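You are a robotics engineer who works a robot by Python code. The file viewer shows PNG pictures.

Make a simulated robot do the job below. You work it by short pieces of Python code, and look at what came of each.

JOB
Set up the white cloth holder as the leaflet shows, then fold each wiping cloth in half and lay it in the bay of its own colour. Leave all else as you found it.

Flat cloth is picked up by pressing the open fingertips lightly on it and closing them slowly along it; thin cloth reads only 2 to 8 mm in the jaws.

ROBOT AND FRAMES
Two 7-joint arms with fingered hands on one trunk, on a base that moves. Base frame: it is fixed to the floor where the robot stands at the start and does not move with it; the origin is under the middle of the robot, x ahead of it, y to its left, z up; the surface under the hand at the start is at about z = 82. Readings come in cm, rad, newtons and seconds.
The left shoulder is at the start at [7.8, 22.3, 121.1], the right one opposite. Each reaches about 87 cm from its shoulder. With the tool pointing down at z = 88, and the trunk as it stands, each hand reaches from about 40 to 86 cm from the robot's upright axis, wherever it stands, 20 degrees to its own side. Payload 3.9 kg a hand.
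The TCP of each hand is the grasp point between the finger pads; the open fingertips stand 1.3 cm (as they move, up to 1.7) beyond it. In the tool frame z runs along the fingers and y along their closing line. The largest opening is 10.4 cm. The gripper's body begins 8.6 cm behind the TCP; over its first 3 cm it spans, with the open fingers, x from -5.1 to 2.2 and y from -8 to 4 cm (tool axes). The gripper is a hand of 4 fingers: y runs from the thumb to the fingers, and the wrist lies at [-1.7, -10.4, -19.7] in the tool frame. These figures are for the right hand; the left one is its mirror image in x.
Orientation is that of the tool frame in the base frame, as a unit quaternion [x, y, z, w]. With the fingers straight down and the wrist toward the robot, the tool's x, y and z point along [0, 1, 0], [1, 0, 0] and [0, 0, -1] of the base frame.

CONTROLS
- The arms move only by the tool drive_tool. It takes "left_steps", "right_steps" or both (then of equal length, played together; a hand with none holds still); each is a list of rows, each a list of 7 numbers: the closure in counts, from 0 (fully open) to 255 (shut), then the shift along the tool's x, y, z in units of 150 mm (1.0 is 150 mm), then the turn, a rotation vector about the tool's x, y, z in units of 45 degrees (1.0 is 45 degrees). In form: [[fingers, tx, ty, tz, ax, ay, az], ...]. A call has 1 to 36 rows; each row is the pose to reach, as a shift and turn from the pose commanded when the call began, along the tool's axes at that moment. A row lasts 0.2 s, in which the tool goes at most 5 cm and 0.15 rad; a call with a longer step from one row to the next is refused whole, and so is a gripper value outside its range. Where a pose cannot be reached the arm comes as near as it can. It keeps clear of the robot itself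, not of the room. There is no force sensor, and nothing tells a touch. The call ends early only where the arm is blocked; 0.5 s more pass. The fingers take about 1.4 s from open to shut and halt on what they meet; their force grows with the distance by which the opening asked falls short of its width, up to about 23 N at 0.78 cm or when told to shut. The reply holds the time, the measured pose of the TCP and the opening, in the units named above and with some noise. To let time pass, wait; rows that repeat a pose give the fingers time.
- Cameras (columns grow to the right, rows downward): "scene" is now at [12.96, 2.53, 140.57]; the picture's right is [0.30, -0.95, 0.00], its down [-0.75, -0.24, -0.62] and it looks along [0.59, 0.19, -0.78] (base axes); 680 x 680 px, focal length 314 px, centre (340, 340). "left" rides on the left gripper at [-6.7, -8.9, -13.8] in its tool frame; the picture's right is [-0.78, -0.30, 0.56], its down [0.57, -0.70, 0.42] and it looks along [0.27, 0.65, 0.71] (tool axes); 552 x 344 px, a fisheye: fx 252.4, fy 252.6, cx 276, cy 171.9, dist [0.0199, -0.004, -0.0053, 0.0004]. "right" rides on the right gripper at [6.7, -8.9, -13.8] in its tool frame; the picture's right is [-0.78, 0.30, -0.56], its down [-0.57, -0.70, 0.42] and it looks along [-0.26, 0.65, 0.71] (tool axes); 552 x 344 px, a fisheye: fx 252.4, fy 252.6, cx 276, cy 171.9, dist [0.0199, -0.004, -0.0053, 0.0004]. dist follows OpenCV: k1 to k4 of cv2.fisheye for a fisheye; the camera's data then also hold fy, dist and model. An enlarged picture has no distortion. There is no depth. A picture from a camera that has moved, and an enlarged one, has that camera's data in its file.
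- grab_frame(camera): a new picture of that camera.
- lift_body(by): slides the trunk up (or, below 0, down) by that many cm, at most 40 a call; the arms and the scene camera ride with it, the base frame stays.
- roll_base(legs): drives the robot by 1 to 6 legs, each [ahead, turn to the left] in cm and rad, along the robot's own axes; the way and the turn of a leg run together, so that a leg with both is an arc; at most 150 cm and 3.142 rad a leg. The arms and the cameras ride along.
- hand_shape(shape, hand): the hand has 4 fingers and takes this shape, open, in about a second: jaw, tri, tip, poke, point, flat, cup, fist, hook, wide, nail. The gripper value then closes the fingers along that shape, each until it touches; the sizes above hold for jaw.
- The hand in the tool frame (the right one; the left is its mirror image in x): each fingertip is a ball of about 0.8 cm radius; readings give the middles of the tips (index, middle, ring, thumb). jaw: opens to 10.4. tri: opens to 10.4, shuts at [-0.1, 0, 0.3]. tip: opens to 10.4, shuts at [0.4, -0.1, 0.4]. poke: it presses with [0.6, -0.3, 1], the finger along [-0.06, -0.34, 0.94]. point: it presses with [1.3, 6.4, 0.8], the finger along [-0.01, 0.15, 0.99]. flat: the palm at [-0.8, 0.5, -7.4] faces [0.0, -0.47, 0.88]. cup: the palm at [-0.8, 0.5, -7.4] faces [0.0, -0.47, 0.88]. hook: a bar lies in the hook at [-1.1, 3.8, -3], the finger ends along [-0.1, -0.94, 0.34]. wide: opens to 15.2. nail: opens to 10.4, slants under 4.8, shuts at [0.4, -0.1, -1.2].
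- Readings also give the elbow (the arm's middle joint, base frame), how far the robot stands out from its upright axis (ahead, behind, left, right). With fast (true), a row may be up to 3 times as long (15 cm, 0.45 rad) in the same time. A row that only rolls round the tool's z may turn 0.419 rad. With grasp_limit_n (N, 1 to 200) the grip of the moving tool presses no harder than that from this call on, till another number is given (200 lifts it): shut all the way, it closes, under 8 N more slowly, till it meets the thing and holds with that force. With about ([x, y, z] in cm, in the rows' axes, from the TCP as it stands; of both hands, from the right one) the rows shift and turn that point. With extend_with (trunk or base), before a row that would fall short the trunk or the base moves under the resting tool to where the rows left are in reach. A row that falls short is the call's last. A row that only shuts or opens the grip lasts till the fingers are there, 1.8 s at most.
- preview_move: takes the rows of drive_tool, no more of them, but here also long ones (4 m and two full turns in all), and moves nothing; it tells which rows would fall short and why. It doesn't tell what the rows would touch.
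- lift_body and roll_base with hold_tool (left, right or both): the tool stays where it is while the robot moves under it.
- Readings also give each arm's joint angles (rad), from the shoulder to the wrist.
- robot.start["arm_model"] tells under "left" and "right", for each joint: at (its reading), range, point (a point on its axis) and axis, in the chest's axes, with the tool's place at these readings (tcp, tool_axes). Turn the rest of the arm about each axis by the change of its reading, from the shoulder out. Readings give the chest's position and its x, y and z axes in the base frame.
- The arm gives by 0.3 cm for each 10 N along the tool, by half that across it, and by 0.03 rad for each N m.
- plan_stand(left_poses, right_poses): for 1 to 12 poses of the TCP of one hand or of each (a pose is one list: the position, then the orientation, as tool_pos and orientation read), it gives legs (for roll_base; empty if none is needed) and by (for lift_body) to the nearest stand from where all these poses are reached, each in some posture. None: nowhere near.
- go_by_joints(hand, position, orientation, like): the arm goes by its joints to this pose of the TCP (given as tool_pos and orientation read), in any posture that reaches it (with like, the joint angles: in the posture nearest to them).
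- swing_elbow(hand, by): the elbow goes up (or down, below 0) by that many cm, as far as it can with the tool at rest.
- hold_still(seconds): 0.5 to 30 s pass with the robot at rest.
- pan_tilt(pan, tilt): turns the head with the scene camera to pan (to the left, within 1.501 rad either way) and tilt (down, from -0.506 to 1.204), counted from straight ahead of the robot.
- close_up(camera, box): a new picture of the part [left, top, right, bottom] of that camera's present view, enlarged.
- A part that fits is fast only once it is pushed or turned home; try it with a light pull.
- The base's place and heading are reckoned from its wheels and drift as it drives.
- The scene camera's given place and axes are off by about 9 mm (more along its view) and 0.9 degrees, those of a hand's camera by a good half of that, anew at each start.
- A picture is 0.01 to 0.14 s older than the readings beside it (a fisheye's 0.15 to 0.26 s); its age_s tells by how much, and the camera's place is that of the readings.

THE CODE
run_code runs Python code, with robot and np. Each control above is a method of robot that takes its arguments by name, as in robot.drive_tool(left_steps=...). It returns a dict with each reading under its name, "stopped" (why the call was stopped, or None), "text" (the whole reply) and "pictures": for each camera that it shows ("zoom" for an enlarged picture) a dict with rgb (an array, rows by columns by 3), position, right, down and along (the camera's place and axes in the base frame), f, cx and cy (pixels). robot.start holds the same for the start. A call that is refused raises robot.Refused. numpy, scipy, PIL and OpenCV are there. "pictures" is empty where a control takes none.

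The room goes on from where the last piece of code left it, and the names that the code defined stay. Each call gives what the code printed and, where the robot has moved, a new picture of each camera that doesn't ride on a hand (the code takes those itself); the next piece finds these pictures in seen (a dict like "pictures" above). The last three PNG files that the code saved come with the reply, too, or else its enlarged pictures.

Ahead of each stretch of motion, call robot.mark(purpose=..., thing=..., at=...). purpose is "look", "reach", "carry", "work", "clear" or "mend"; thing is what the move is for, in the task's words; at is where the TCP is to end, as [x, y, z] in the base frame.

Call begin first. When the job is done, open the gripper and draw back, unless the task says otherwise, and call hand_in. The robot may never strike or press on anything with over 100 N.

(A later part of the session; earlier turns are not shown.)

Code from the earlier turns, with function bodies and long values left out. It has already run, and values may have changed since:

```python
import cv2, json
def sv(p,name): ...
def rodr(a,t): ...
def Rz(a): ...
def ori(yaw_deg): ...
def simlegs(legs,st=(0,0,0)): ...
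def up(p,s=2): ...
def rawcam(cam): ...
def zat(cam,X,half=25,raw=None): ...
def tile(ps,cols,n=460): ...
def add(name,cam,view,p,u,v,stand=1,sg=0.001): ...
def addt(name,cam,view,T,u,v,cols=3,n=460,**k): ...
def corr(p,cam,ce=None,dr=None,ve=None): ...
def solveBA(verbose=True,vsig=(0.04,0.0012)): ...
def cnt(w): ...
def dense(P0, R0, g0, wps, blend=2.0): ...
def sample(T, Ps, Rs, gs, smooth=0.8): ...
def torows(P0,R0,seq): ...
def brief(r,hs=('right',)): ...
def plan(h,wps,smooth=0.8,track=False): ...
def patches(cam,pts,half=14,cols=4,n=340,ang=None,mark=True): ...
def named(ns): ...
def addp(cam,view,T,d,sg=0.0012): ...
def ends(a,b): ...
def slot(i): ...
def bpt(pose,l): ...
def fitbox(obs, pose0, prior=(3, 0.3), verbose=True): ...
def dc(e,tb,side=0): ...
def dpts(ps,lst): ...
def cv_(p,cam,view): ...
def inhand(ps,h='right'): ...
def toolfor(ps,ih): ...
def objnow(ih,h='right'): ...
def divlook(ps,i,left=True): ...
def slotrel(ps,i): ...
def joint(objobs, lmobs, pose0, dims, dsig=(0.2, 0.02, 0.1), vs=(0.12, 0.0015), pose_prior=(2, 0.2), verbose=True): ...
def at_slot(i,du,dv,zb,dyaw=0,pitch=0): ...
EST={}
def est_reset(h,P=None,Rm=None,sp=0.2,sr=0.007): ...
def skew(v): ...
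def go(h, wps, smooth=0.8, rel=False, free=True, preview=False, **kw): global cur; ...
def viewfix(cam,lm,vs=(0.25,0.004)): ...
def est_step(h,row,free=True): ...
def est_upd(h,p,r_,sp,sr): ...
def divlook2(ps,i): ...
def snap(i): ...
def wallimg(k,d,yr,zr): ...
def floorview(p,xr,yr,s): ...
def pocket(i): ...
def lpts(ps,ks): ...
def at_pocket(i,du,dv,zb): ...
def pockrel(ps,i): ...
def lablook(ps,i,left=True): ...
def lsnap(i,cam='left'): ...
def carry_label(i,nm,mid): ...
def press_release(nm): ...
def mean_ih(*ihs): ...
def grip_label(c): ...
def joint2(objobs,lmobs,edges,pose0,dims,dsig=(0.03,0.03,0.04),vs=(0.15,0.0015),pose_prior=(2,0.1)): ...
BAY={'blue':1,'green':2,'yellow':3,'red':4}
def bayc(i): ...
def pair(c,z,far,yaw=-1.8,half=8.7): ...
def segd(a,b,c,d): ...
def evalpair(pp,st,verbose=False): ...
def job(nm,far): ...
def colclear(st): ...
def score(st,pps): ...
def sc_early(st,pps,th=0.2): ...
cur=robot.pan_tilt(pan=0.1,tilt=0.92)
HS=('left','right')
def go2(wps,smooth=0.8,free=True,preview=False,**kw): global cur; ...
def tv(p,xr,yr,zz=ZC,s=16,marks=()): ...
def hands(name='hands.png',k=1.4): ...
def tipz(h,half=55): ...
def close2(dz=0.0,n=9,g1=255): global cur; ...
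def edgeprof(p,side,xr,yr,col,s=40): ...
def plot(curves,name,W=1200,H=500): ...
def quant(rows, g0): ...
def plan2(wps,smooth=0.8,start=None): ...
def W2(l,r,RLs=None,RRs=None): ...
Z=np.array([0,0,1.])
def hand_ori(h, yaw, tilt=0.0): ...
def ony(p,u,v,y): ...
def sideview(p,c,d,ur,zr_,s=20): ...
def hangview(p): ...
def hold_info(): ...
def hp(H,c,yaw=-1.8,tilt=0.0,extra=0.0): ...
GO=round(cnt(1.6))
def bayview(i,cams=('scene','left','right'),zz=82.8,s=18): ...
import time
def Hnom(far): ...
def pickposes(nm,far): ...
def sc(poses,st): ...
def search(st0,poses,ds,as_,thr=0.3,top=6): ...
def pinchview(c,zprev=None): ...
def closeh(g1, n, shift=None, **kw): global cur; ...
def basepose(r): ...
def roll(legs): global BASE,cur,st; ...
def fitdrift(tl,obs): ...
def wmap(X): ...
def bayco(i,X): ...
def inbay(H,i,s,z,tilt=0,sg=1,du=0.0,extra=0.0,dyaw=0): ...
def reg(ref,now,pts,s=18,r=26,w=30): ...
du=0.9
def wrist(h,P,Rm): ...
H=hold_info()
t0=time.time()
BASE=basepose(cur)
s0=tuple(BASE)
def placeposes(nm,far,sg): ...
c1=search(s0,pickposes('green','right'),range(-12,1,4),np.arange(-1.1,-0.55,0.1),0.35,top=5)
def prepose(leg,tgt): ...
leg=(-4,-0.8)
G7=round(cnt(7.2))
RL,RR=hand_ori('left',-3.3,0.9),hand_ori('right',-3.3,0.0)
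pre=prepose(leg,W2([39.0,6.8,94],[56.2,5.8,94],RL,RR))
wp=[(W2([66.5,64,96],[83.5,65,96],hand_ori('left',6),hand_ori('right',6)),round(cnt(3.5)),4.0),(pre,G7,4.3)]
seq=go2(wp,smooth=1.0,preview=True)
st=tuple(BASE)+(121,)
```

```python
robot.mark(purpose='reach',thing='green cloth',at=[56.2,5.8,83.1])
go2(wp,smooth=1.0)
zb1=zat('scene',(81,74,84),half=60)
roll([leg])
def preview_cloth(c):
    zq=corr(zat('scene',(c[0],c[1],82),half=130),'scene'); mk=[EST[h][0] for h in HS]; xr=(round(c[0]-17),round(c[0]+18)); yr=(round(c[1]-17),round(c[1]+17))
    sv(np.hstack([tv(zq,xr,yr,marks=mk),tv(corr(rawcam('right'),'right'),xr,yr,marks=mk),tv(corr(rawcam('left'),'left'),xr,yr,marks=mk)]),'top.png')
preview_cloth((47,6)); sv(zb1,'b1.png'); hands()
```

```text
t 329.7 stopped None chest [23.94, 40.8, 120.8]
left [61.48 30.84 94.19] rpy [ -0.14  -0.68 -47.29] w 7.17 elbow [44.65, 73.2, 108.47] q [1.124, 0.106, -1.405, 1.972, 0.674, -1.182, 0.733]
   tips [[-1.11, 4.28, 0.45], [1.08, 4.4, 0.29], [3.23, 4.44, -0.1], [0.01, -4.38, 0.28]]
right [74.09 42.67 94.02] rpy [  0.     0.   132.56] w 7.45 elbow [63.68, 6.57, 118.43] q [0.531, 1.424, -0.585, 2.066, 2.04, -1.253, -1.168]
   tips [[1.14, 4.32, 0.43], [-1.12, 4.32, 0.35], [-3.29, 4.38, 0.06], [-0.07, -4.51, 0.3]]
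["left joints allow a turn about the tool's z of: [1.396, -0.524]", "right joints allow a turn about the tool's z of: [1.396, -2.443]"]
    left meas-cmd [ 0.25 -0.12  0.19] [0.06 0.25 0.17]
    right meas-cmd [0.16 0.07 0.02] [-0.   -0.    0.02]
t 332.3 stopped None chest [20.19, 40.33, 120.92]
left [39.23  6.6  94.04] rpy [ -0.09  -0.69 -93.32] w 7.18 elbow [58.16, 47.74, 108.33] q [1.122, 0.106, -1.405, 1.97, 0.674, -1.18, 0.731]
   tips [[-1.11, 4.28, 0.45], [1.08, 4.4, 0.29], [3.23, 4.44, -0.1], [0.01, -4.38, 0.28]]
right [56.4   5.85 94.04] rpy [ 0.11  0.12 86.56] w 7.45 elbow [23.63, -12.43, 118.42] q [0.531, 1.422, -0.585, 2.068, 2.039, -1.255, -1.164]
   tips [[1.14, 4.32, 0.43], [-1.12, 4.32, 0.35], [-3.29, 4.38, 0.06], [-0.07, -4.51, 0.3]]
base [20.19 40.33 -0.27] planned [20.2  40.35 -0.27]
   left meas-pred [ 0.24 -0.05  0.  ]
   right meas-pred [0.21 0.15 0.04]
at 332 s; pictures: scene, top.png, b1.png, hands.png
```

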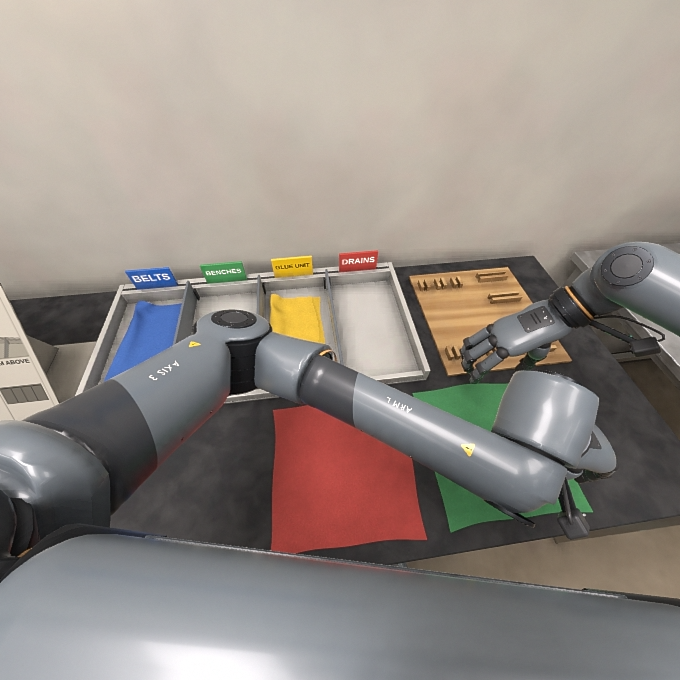

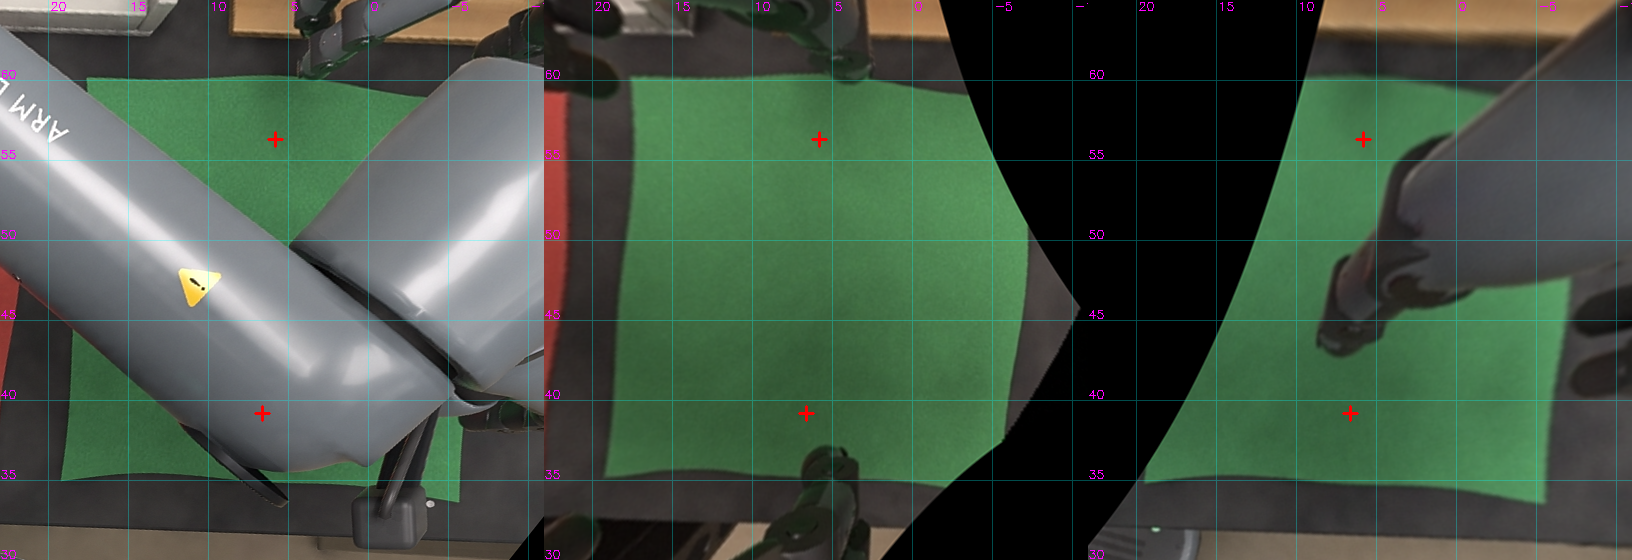

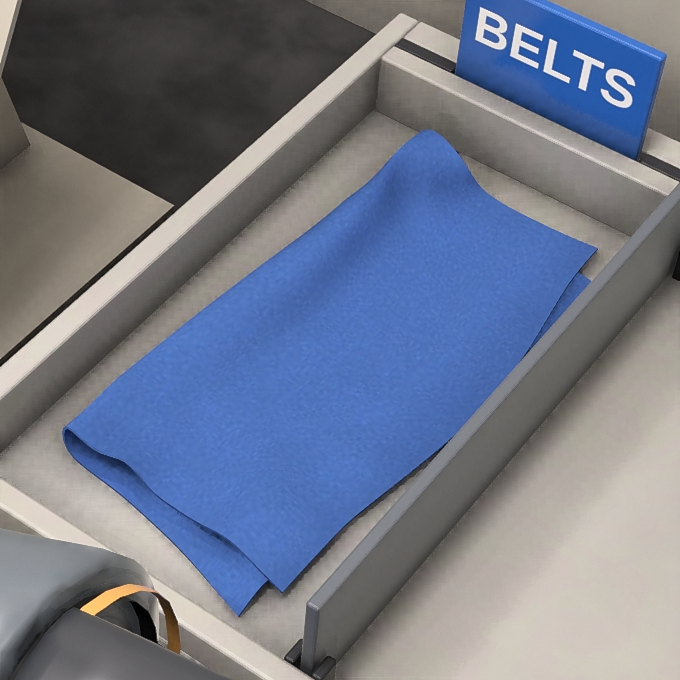

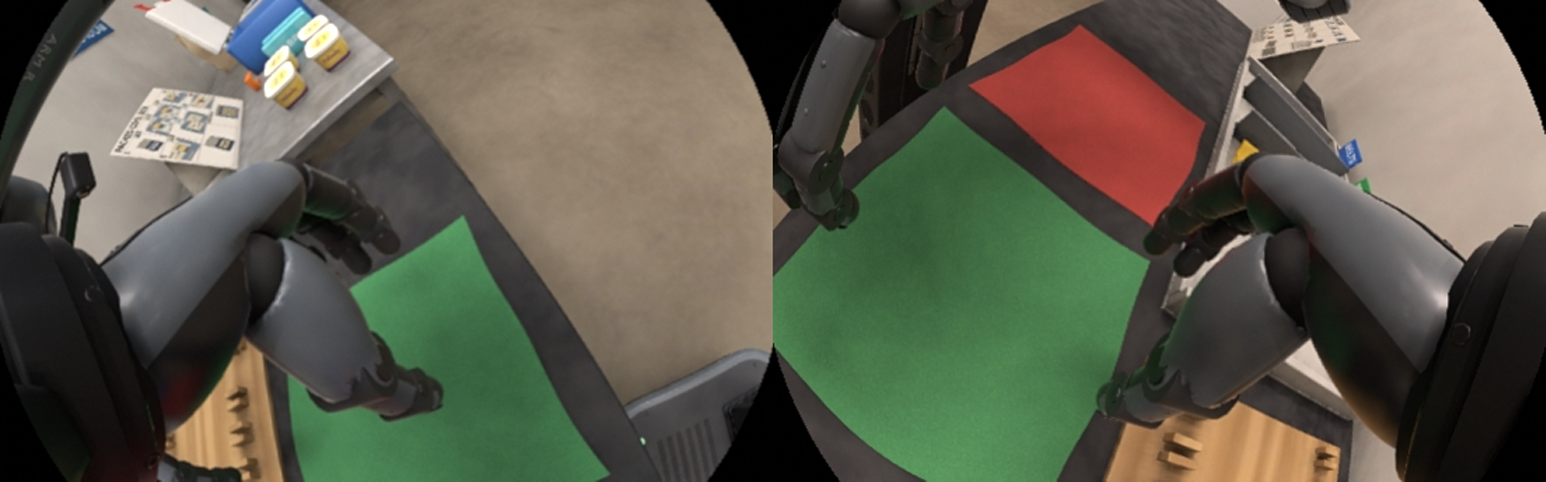

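```python
RL,RR=hand_ori('left',-3.3,1.0),hand_ori('right',-3.3,-0.2)
PL=np.array([38.9,6.5,83.05]); PR=np.array([55.9,5.9,83.05])
wp=[(W2(PL+1.1*Z,PR+1.1*Z,RL,RR),None,2.6),(W2(PL,PR),None,0.4)]
go2(wp,smooth=0.7,free=False)
robot.mark(purpose='work',thing='green cloth',at=list(map(float,PR)))
closeh({'left':255,'right':255},15)
pinchview((47,6))
```

```text
t 334.7 stopped None chest [20.07, 40.33, 120.76]
left [38.72  6.46 83.26] rpy [  0.13  -0.68 -93.21] w 7.12 elbow [55.21, 48.82, 104.28] q [0.972, 0.08, -1.595, 1.787, 0.483, -0.983, 0.73]
   tips [[-1.11, 4.28, 0.45], [1.07, 4.28, 0.39], [3.23, 4.44, -0.1], [0.04, -4.53, 0.24]]
right [56.01  5.89 83.27] rpy [-0.22 -0.24 86.56] w 7.38 elbow [23.52, -10.98, 112.84] q [0.433, 1.265, -0.716, 1.953, 1.852, -1.15, -1.278]
   tips [[1.14, 4.32, 0.43], [-1.13, 4.21, 0.44], [-3.29, 4.38, 0.06], [-0.07, -4.51, 0.3]]
["left joints allow a turn about the tool's z of: [1.571, -0.873]", "right joints allow a turn about the tool's z of: [1.396, -2.443]"]
    left meas-cmd [-0.18 -0.04  0.21] [ 0.31 -0.15  0.09]
    right meas-cmd [ 0.11 -0.01  0.22] [ 0.42 -0.25 -0.14]
t 342.9 stopped None chest [20.1, 40.32, 120.75]
left [38.73  6.51 83.25] rpy [ -0.09  -0.92 -93.44] w 0.75 elbow [55.43, 48.99, 103.97] q [0.97, 0.084, -1.595, 1.791, 0.482, -0.977, 0.73]
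   tips [[-0.73, 1.08, 0.31], [1.07, 1.14, 0.31], [2.96, 0.79, 0.19], [-0.07, -0.44, 0.01]]
right [56.05  5.87 83.23] rpy [-0.11 -0.   86.56] w 1.14 elbow [24.36, -10.88, 113.0] q [0.436, 1.264, -0.719, 1.953, 1.847, -1.152, -1.272]
   tips [[0.83, 1.24, 0.32], [-1.05, 1.32, 0.27], [-2.99, 0.98, -0.04], [0.15, -0.23, -0.09]]
["left joints allow a turn about the tool's z of: [1.571, -0.873]", "right joints allow a turn about the tool's z of: [1.396, -2.443]"]
    left meas-cmd [-0.17  0.01  0.2 ] [ 0.08  0.08 -0.14]
    right meas-cmd [ 0.15 -0.03  0.18] [ 0.2  -0.13 -0.14]
at 343 s; pictures: scene, top.png, tips.png
```

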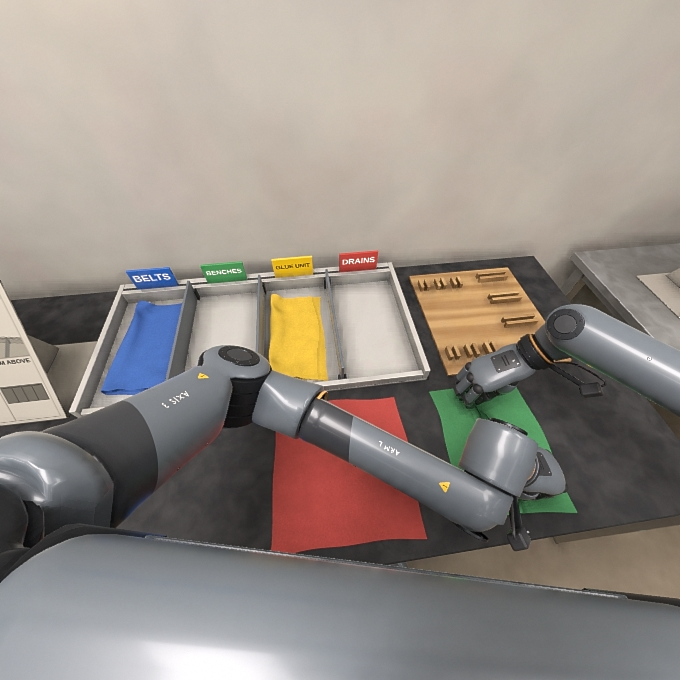

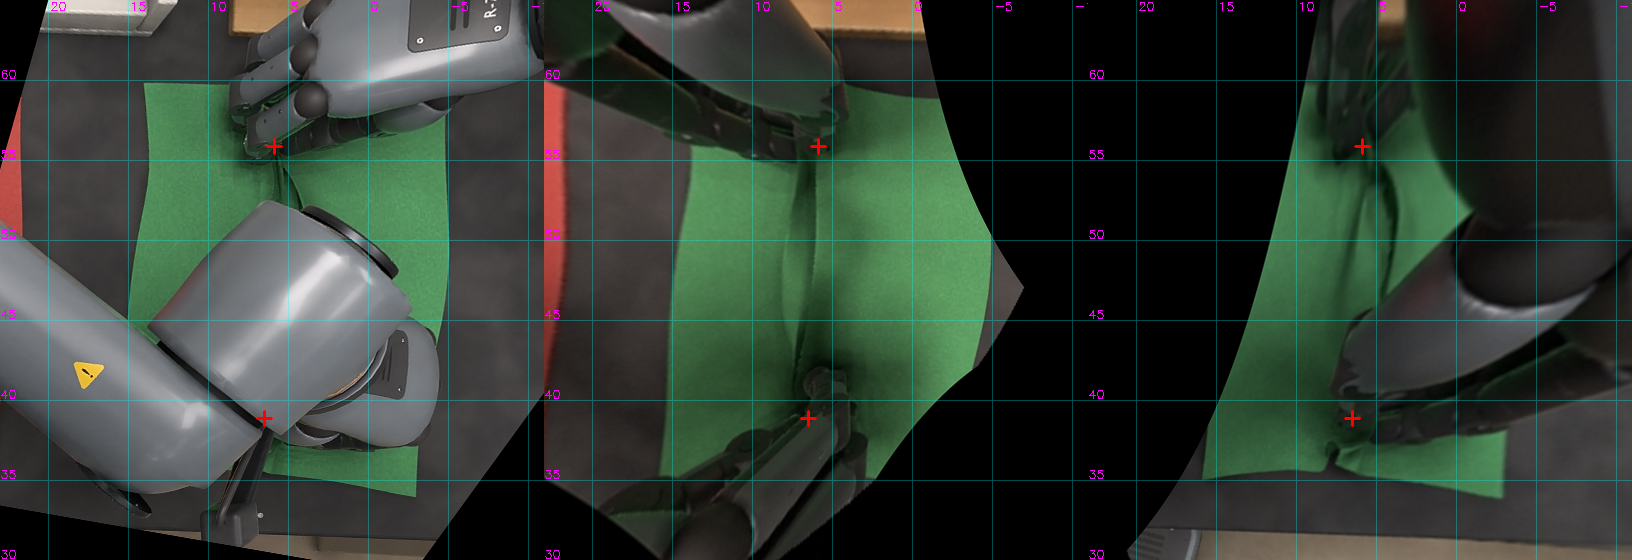

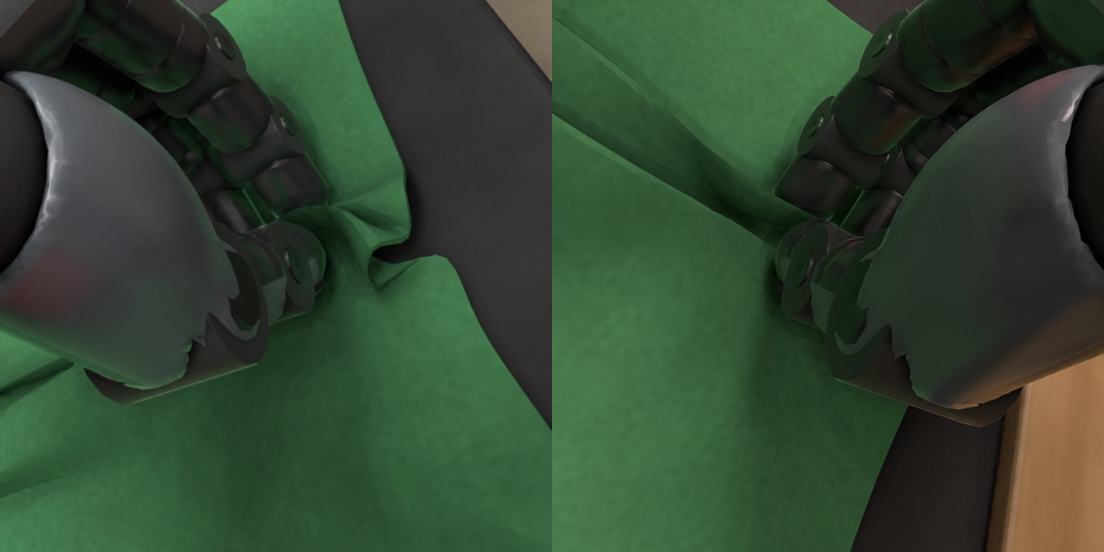

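```python
sv(np.hstack([zat('scene',(56,6,83),half=45)['rgb'],cv2.resize(zat('left',(54,6,83),half=40)['rgb'],(680,680))]),'a.png')
sv(np.hstack([zat('right',(52,6,83),half=70)['rgb'],zat('right',(44,6,83),half=60)['rgb']]),'b.png')
```

```text
at 343 s; pictures: a.png, b.png
```

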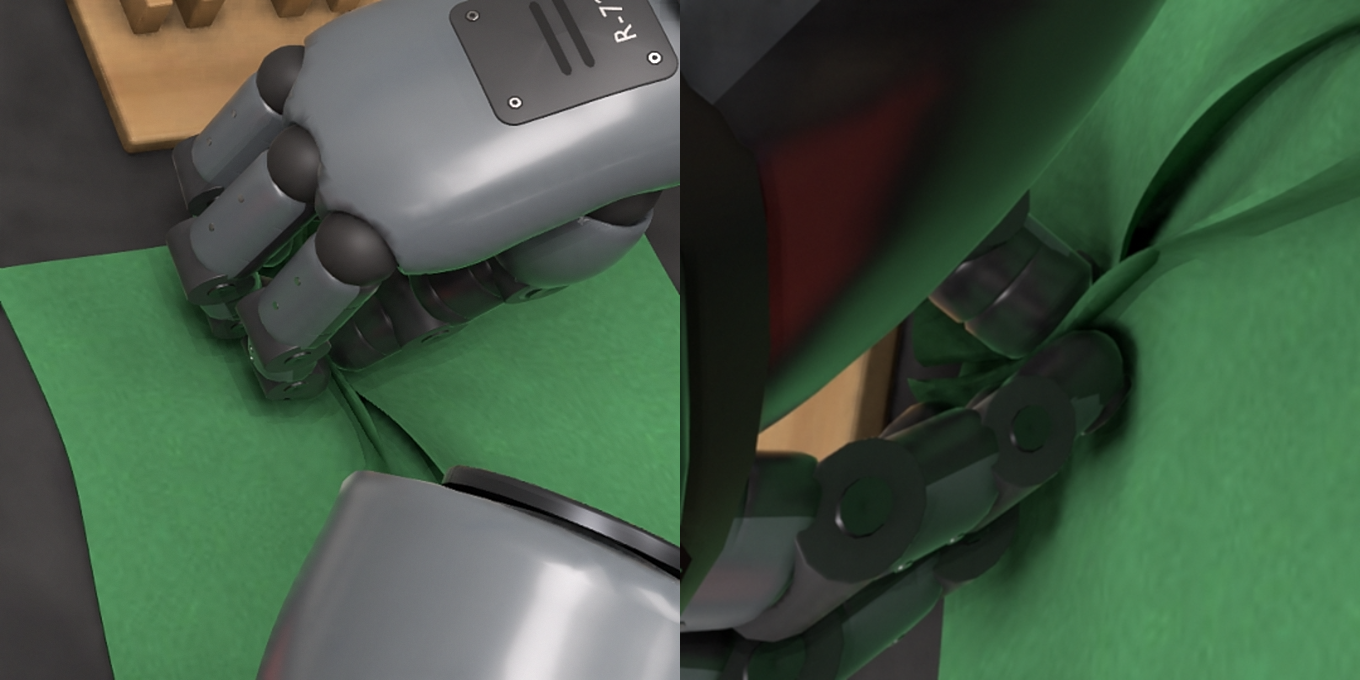

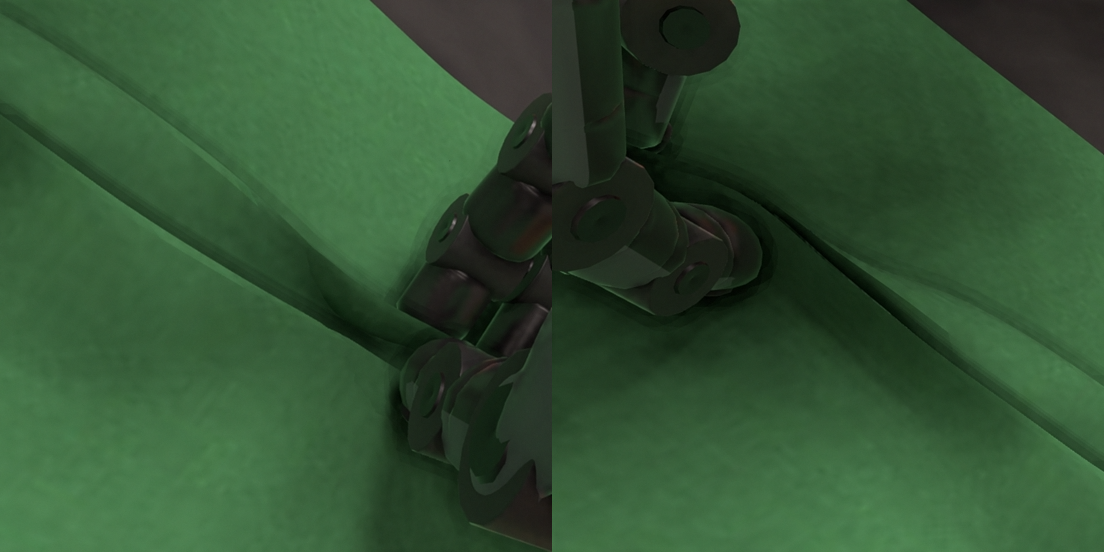

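```python
robot.mark(purpose='mend',thing='green cloth',at=[55.9,7.2,84.6])
G6=round(cnt(6.0))
closeh({'right':G6},10,shift={'right':[0,1.8,0.05]})
PR=EST['right'][0].copy()
go2([({'right':(PR+1.5*Z,None)},None,0.9)],smooth=0.3,free=False)
pinchview((47,6))
```

```text
t 345.5 stopped None chest [20.08, 40.21, 120.82]
left [38.71  6.47 83.27] rpy [ -0.09  -0.92 -93.44] w 0.65 elbow [55.43, 48.99, 103.97] q [0.97, 0.084, -1.595, 1.791, 0.482, -0.979, 0.73]
   tips [[-0.73, 1.08, 0.31], [1.15, 1.03, 0.3], [3.0, 0.71, 0.13], [-0.01, -0.5, 0.0]]
right [56.04  7.45 83.37] rpy [-0.11 -0.   86.56] w 5.65 elbow [24.14, -10.94, 112.59] q [0.438, 1.251, -0.731, 1.988, 1.815, -1.136, -1.225]
   tips [[1.0, 3.21, 0.41], [-1.09, 3.66, 0.35], [-3.32, 3.64, -0.01], [0.0, -3.99, 0.27]]
["left joints allow a turn about the tool's z of: [1.222, -0.873]", "right joints allow a turn about the tool's z of: [1.222, -2.618]"]
    left meas-cmd [-0.19 -0.03  0.22] [ 0.08  0.08 -0.14]
    right meas-cmd [ 0.14 -0.25  0.27] [ 0.2  -0.13 -0.14]
t 346.7 stopped None chest [20.12, 40.22, 120.86]
left [38.72  6.48 83.27] rpy [ -0.09  -0.92 -93.44] w 0.65 elbow [55.43, 48.99, 103.97] q [0.97, 0.084, -1.595, 1.791, 0.482, -0.977, 0.73]
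   tips [[-0.73, 1.08, 0.31], [1.15, 1.03, 0.3], [3.0, 0.71, 0.13], [-0.01, -0.5, 0.0]]
right [55.94  7.68 84.55] rpy [-0.01  0.23 86.79] w 5.98 elbow [24.31, -11.33, 113.93] q [0.461, 1.283, -0.733, 2.016, 1.841, -1.133, -1.208]
   tips [[1.04, 3.87, 0.38], [-1.16, 3.78, 0.36], [-3.32, 3.64, -0.01], [-0.01, -3.88, 0.33]]
["left joints allow a turn about the tool's z of: [1.396, -0.873]", "right joints allow a turn about the tool's z of: [1.047, -2.618]"]
    left meas-cmd [-0.18 -0.02  0.22] [ 0.08  0.08 -0.14]
    right meas-cmd [ 0.04 -0.02 -0.05] [-0.03 -0.    0.09]
at 347 s; pictures: scene, top.png, tips.png
```

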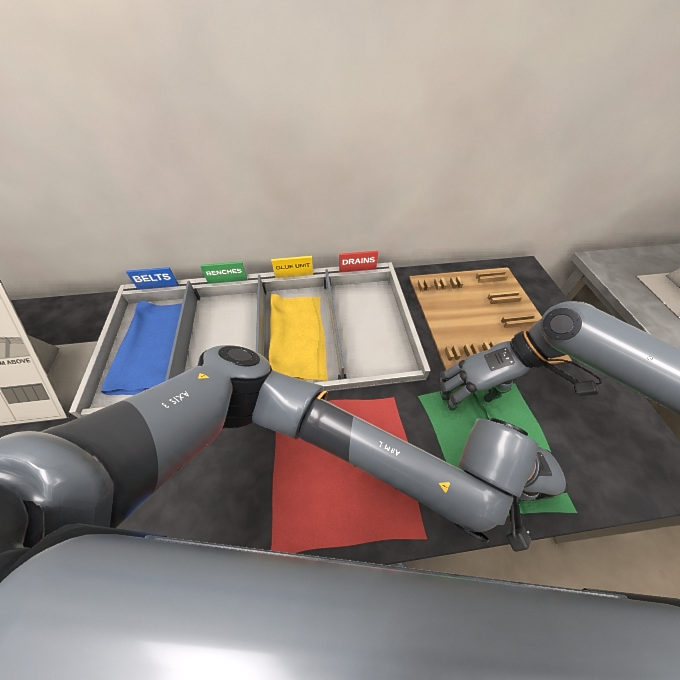

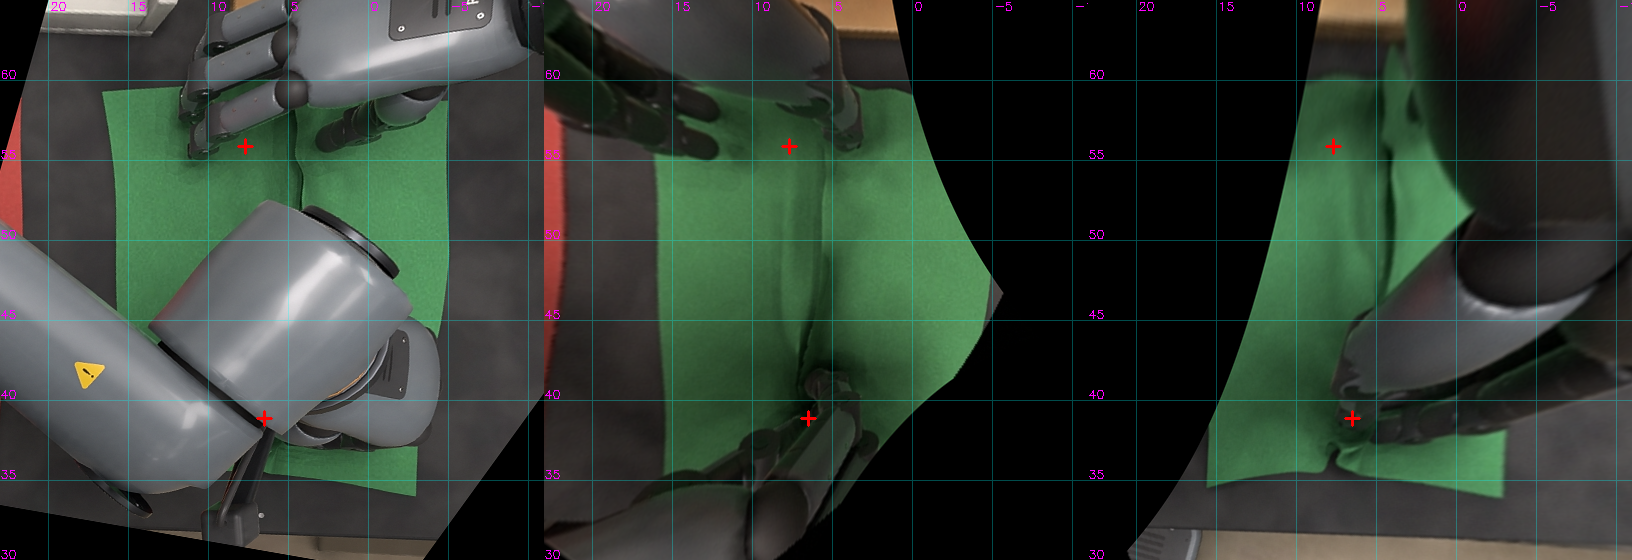

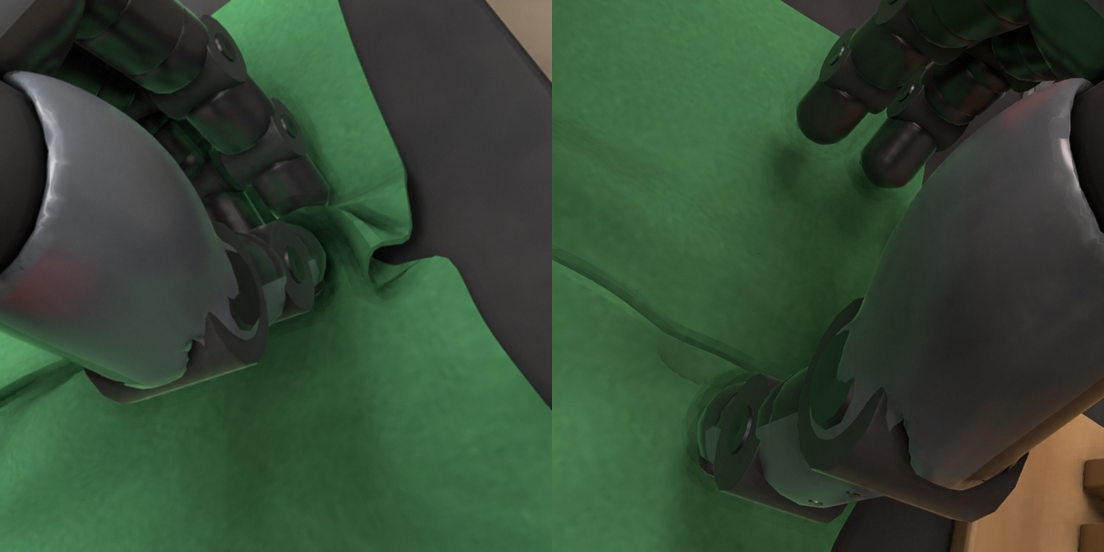

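```python
PR=np.array([55.9,5.7,83.08]); G27=round(cnt(2.8))
go2([({'right':(PR+1.5*Z,RR)},{'right':G27},1.0),({'right':(PR+1.2*Z,RR)},None,1,1.2),({'right':(PR,RR)},None,0.45)],smooth=0.3,free=False)
robot.mark(purpose='work',thing='green cloth',at=[55.9,5.2,83.1])
closeh({'right':255},6,shift={'right':[0,-0.5,0]})
pinchview((47,6))
```

```text
t 348.7 stopped None chest [20.08, 40.25, 120.87]
left [38.71  6.49 83.27] rpy [ -0.09  -0.92 -93.44] w 0.65 elbow [55.43, 48.99, 103.97] q [0.97, 0.084, -1.595, 1.789, 0.482, -0.977, 0.73]
   tips [[-0.73, 1.08, 0.31], [1.15, 1.03, 0.3], [3.0, 0.71, 0.13], [-0.04, -0.43, 0.06]]
right [55.85  5.69 83.36] rpy [ 0.    0.   86.56] w 2.7 elbow [23.92, -11.23, 113.2] q [0.443, 1.272, -0.728, 1.95, 1.857, -1.15, -1.279]
   tips [[0.92, 2.11, 0.35], [-1.15, 2.09, 0.36], [-3.06, 2.18, 0.07], [-0.02, -2.22, 0.28]]
["left joints allow a turn about the tool's z of: [1.571, -0.873]", "right joints allow a turn about the tool's z of: [1.396, -2.443]"]
    left meas-cmd [-0.19 -0.01  0.22] [ 0.08  0.08 -0.14]
    right meas-cmd [-0.05 -0.01  0.28] [ 0.2  -0.01 -0.14]
t 350.8 stopped None chest [20.11, 40.26, 120.87]
left [38.72  6.49 83.27] rpy [ -0.09  -0.92 -93.44] w 0.65 elbow [55.43, 48.99, 103.97] q [0.97, 0.084, -1.595, 1.789, 0.482, -0.977, 0.73]
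   tips [[-0.73, 1.08, 0.31], [1.15, 1.03, 0.3], [3.0, 0.71, 0.13], [-0.04, -0.43, 0.06]]
right [55.9   5.37 83.22] rpy [ 0.    0.   86.56] w 0.52 elbow [23.92, -11.23, 113.2] q [0.442, 1.272, -0.726, 1.941, 1.861, -1.152, -1.29]
   tips [[0.75, 0.81, 0.24], [-1.13, 0.72, 0.12], [-3.06, 0.6, -0.07], [0.02, 0.06, -0.11]]
["left joints allow a turn about the tool's z of: [1.571, -0.873]", "right joints allow a turn about the tool's z of: [1.396, -2.443]"]
    left meas-cmd [-0.18 -0.01  0.22] [ 0.08  0.08 -0.14]
    right meas-cmd [0.   0.17 0.14] [ 0.2  -0.01 -0.14]
at 351 s; pictures: scene, top.png, tips.png
```

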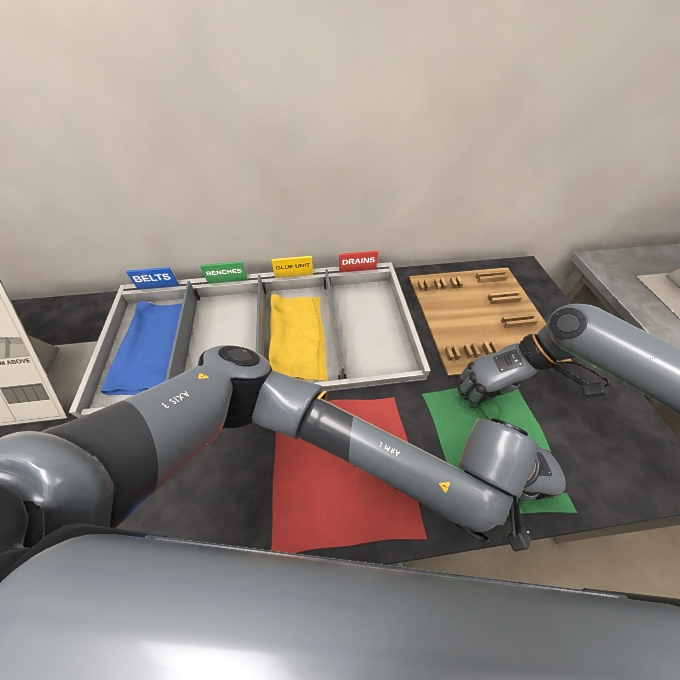

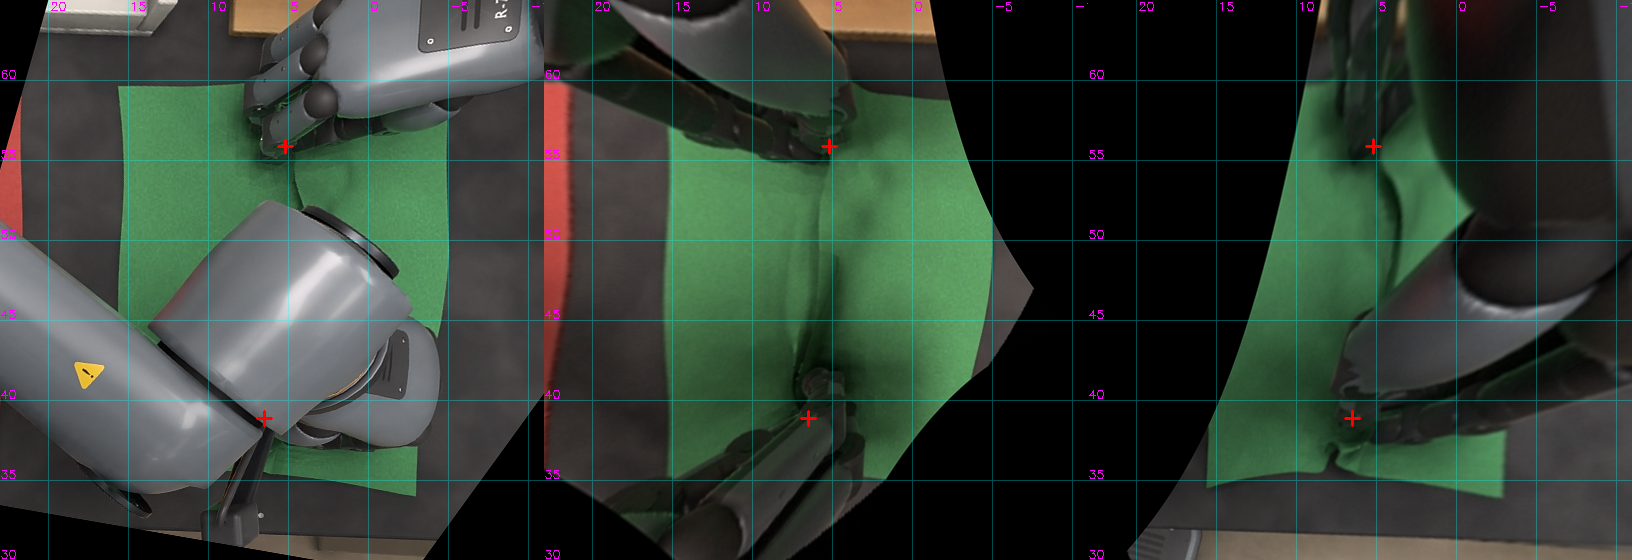

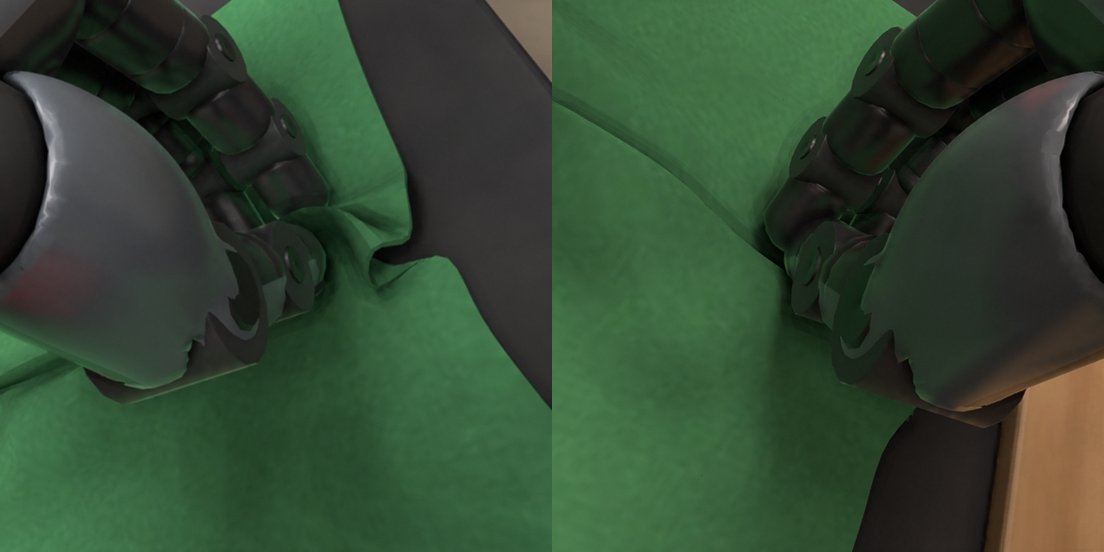

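```python
robot.mark(purpose='work',thing='green cloth',at=[57.5,6.0,101])
RL,RR=hand_ori('left',-3.3),hand_ori('right',-3.3)
a=np.array([38.9,6.5,0]); b=np.array([55.9,5.3,0])
wp=[(W2(a+86*Z,b+86*Z),None,1.0),(W2(a+[-0.1,0,95],b+[0.1,0,95],RL,RR),None,2.0),(W2(a+[1.4,0.7,101],b+[1.7,0.7,101]),None,2.2)]
go2(wp,preview=True)
go2(wp,smooth=0.8)
hands()
zs=zat('scene',(49,6.5,94),half=100); cs=corr(zs,'scene'); zl=zat('left',(37,7,93),half=85); zr=zat('right',(53,6.5,93),half=130)
sv(np.hstack([zs['rgb'],cv2.resize(zl['rgb'],(680,680))]),'z.png'); sv(zr,'a.png')
```

```text
14 every row is in reach
left fingertips at the last pose, as now bent (base frame): [[39.4, 6.0, 100.8], [41.3, 6.0, 100.8], [43.2, 6.2, 101.0], [40.3, 7.5, 101.1]]
right fingertips at the last pose, as now bent (base frame): [[57.1, 6.8, 100.7], [58.8, 6.6, 100.8], [60.7, 6.4, 101.0], [57.7, 6.1, 101.2]]
t 354.2 stopped None chest [20.1, 40.32, 120.91]
left [ 40.3    7.02 101.06] rpy [  0.     0.   -93.32] w 0.64 elbow [59.14, 47.24, 111.57] q [1.215, 0.122, -1.237, 2.035, 0.838, -1.311, 0.705]
   tips [[-0.81, 1.08, 0.39], [1.15, 1.03, 0.3], [3.02, 0.63, 0.1], [-0.04, -0.43, 0.06]]
right [ 57.88   6.04 101.03] rpy [ 0.    0.   86.56] w 0.13 elbow [24.81, -12.42, 120.27] q [0.646, 1.433, -0.51, 2.049, 2.131, -1.368, -1.077]
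   tips [[0.75, 0.81, 0.24], [-1.06, 0.61, 0.29], [-3.0, 0.4, 0.04], [0.01, 0.14, -0.1]]
["left joints allow a turn about the tool's z of: [1.396, -0.698]", "right joints allow a turn about the tool's z of: [1.222, -2.443]"]
    left meas-cmd [ 0.   -0.18  0.06] [ 0.   -0.   -0.02]
    right meas-cmd [0.28 0.04 0.03] [ 0.   -0.   -0.14]
at 355 s; pictures: scene, hands.png, z.png, a.png
```

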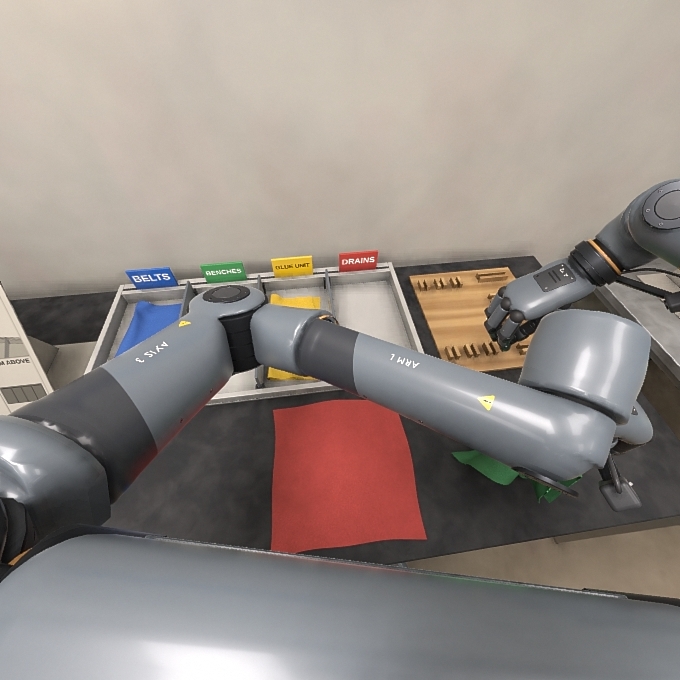

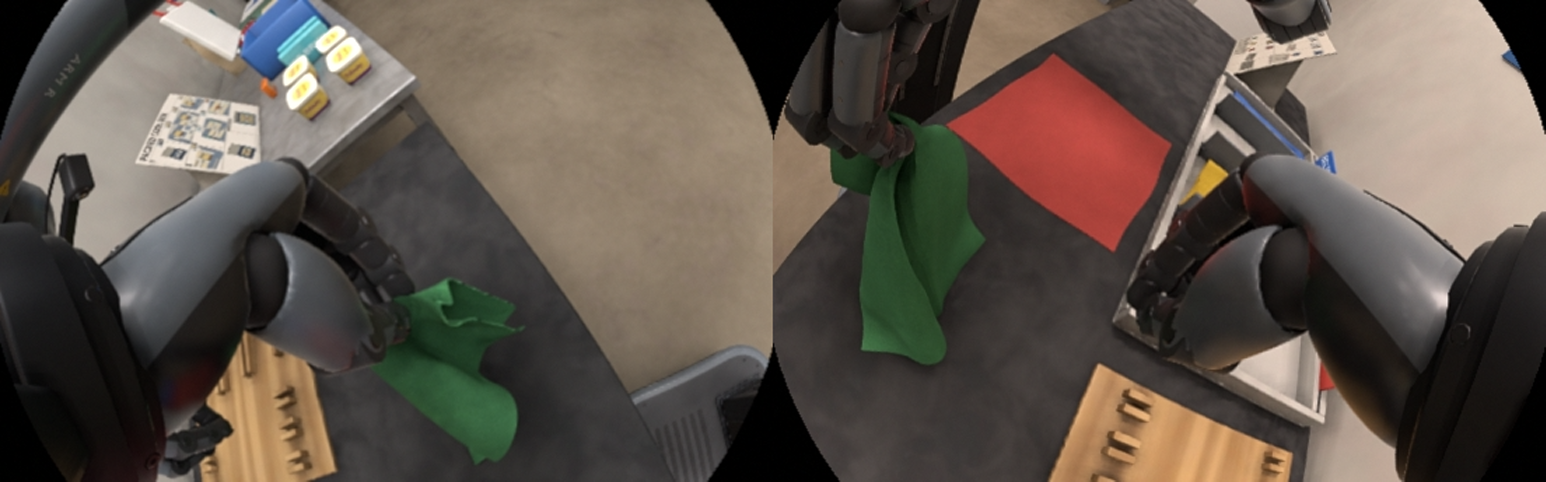

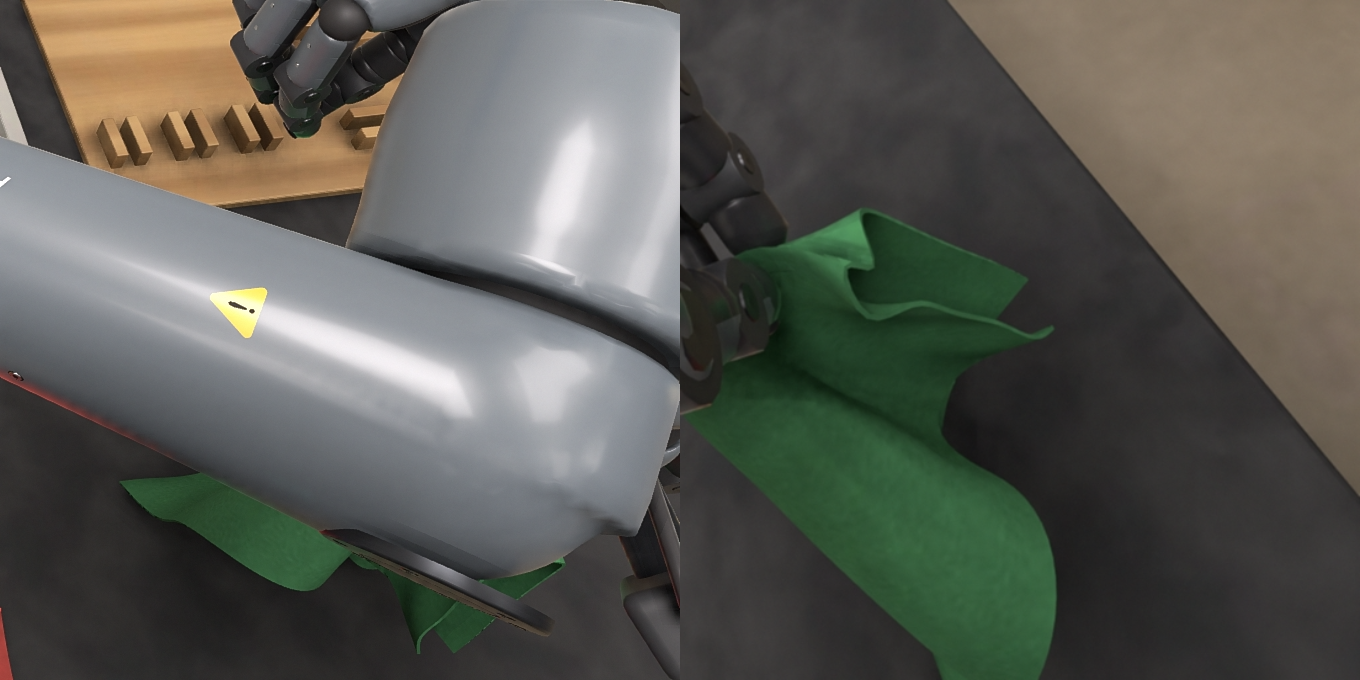

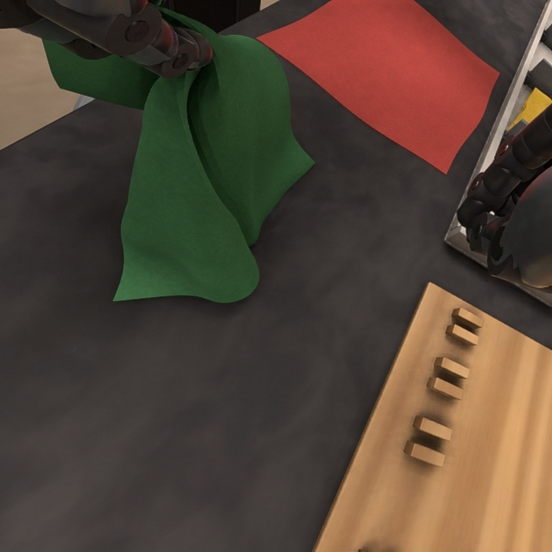

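```python
zr2=zat('right',(47,6.5,86),half=85); cr=corr(zr2,'right'); sv(cv2.resize(zr2['rgb'],None,fx=1.6,fy=1.6,interpolation=cv2.INTER_CUBIC),'a.png')
mk=[EST[h][0] for h in HS]; xr=(30,65); yr=(-11,23)
sv(np.hstack([tv(cs,xr,yr,marks=mk),tv(corr(rawcam('right'),'right'),xr,yr,marks=mk),tv(corr(rawcam('left'),'left'),xr,yr,marks=mk)]),'top.png')
zl2=zat('left',(44,7,86),half=110); sv(cv2.resize(zl2['rgb'],None,fx=1.6,fy=1.6,interpolation=cv2.INTER_CUBIC),'b.png')
```

```text
at 355 s; pictures: a.png, top.png, b.png
```

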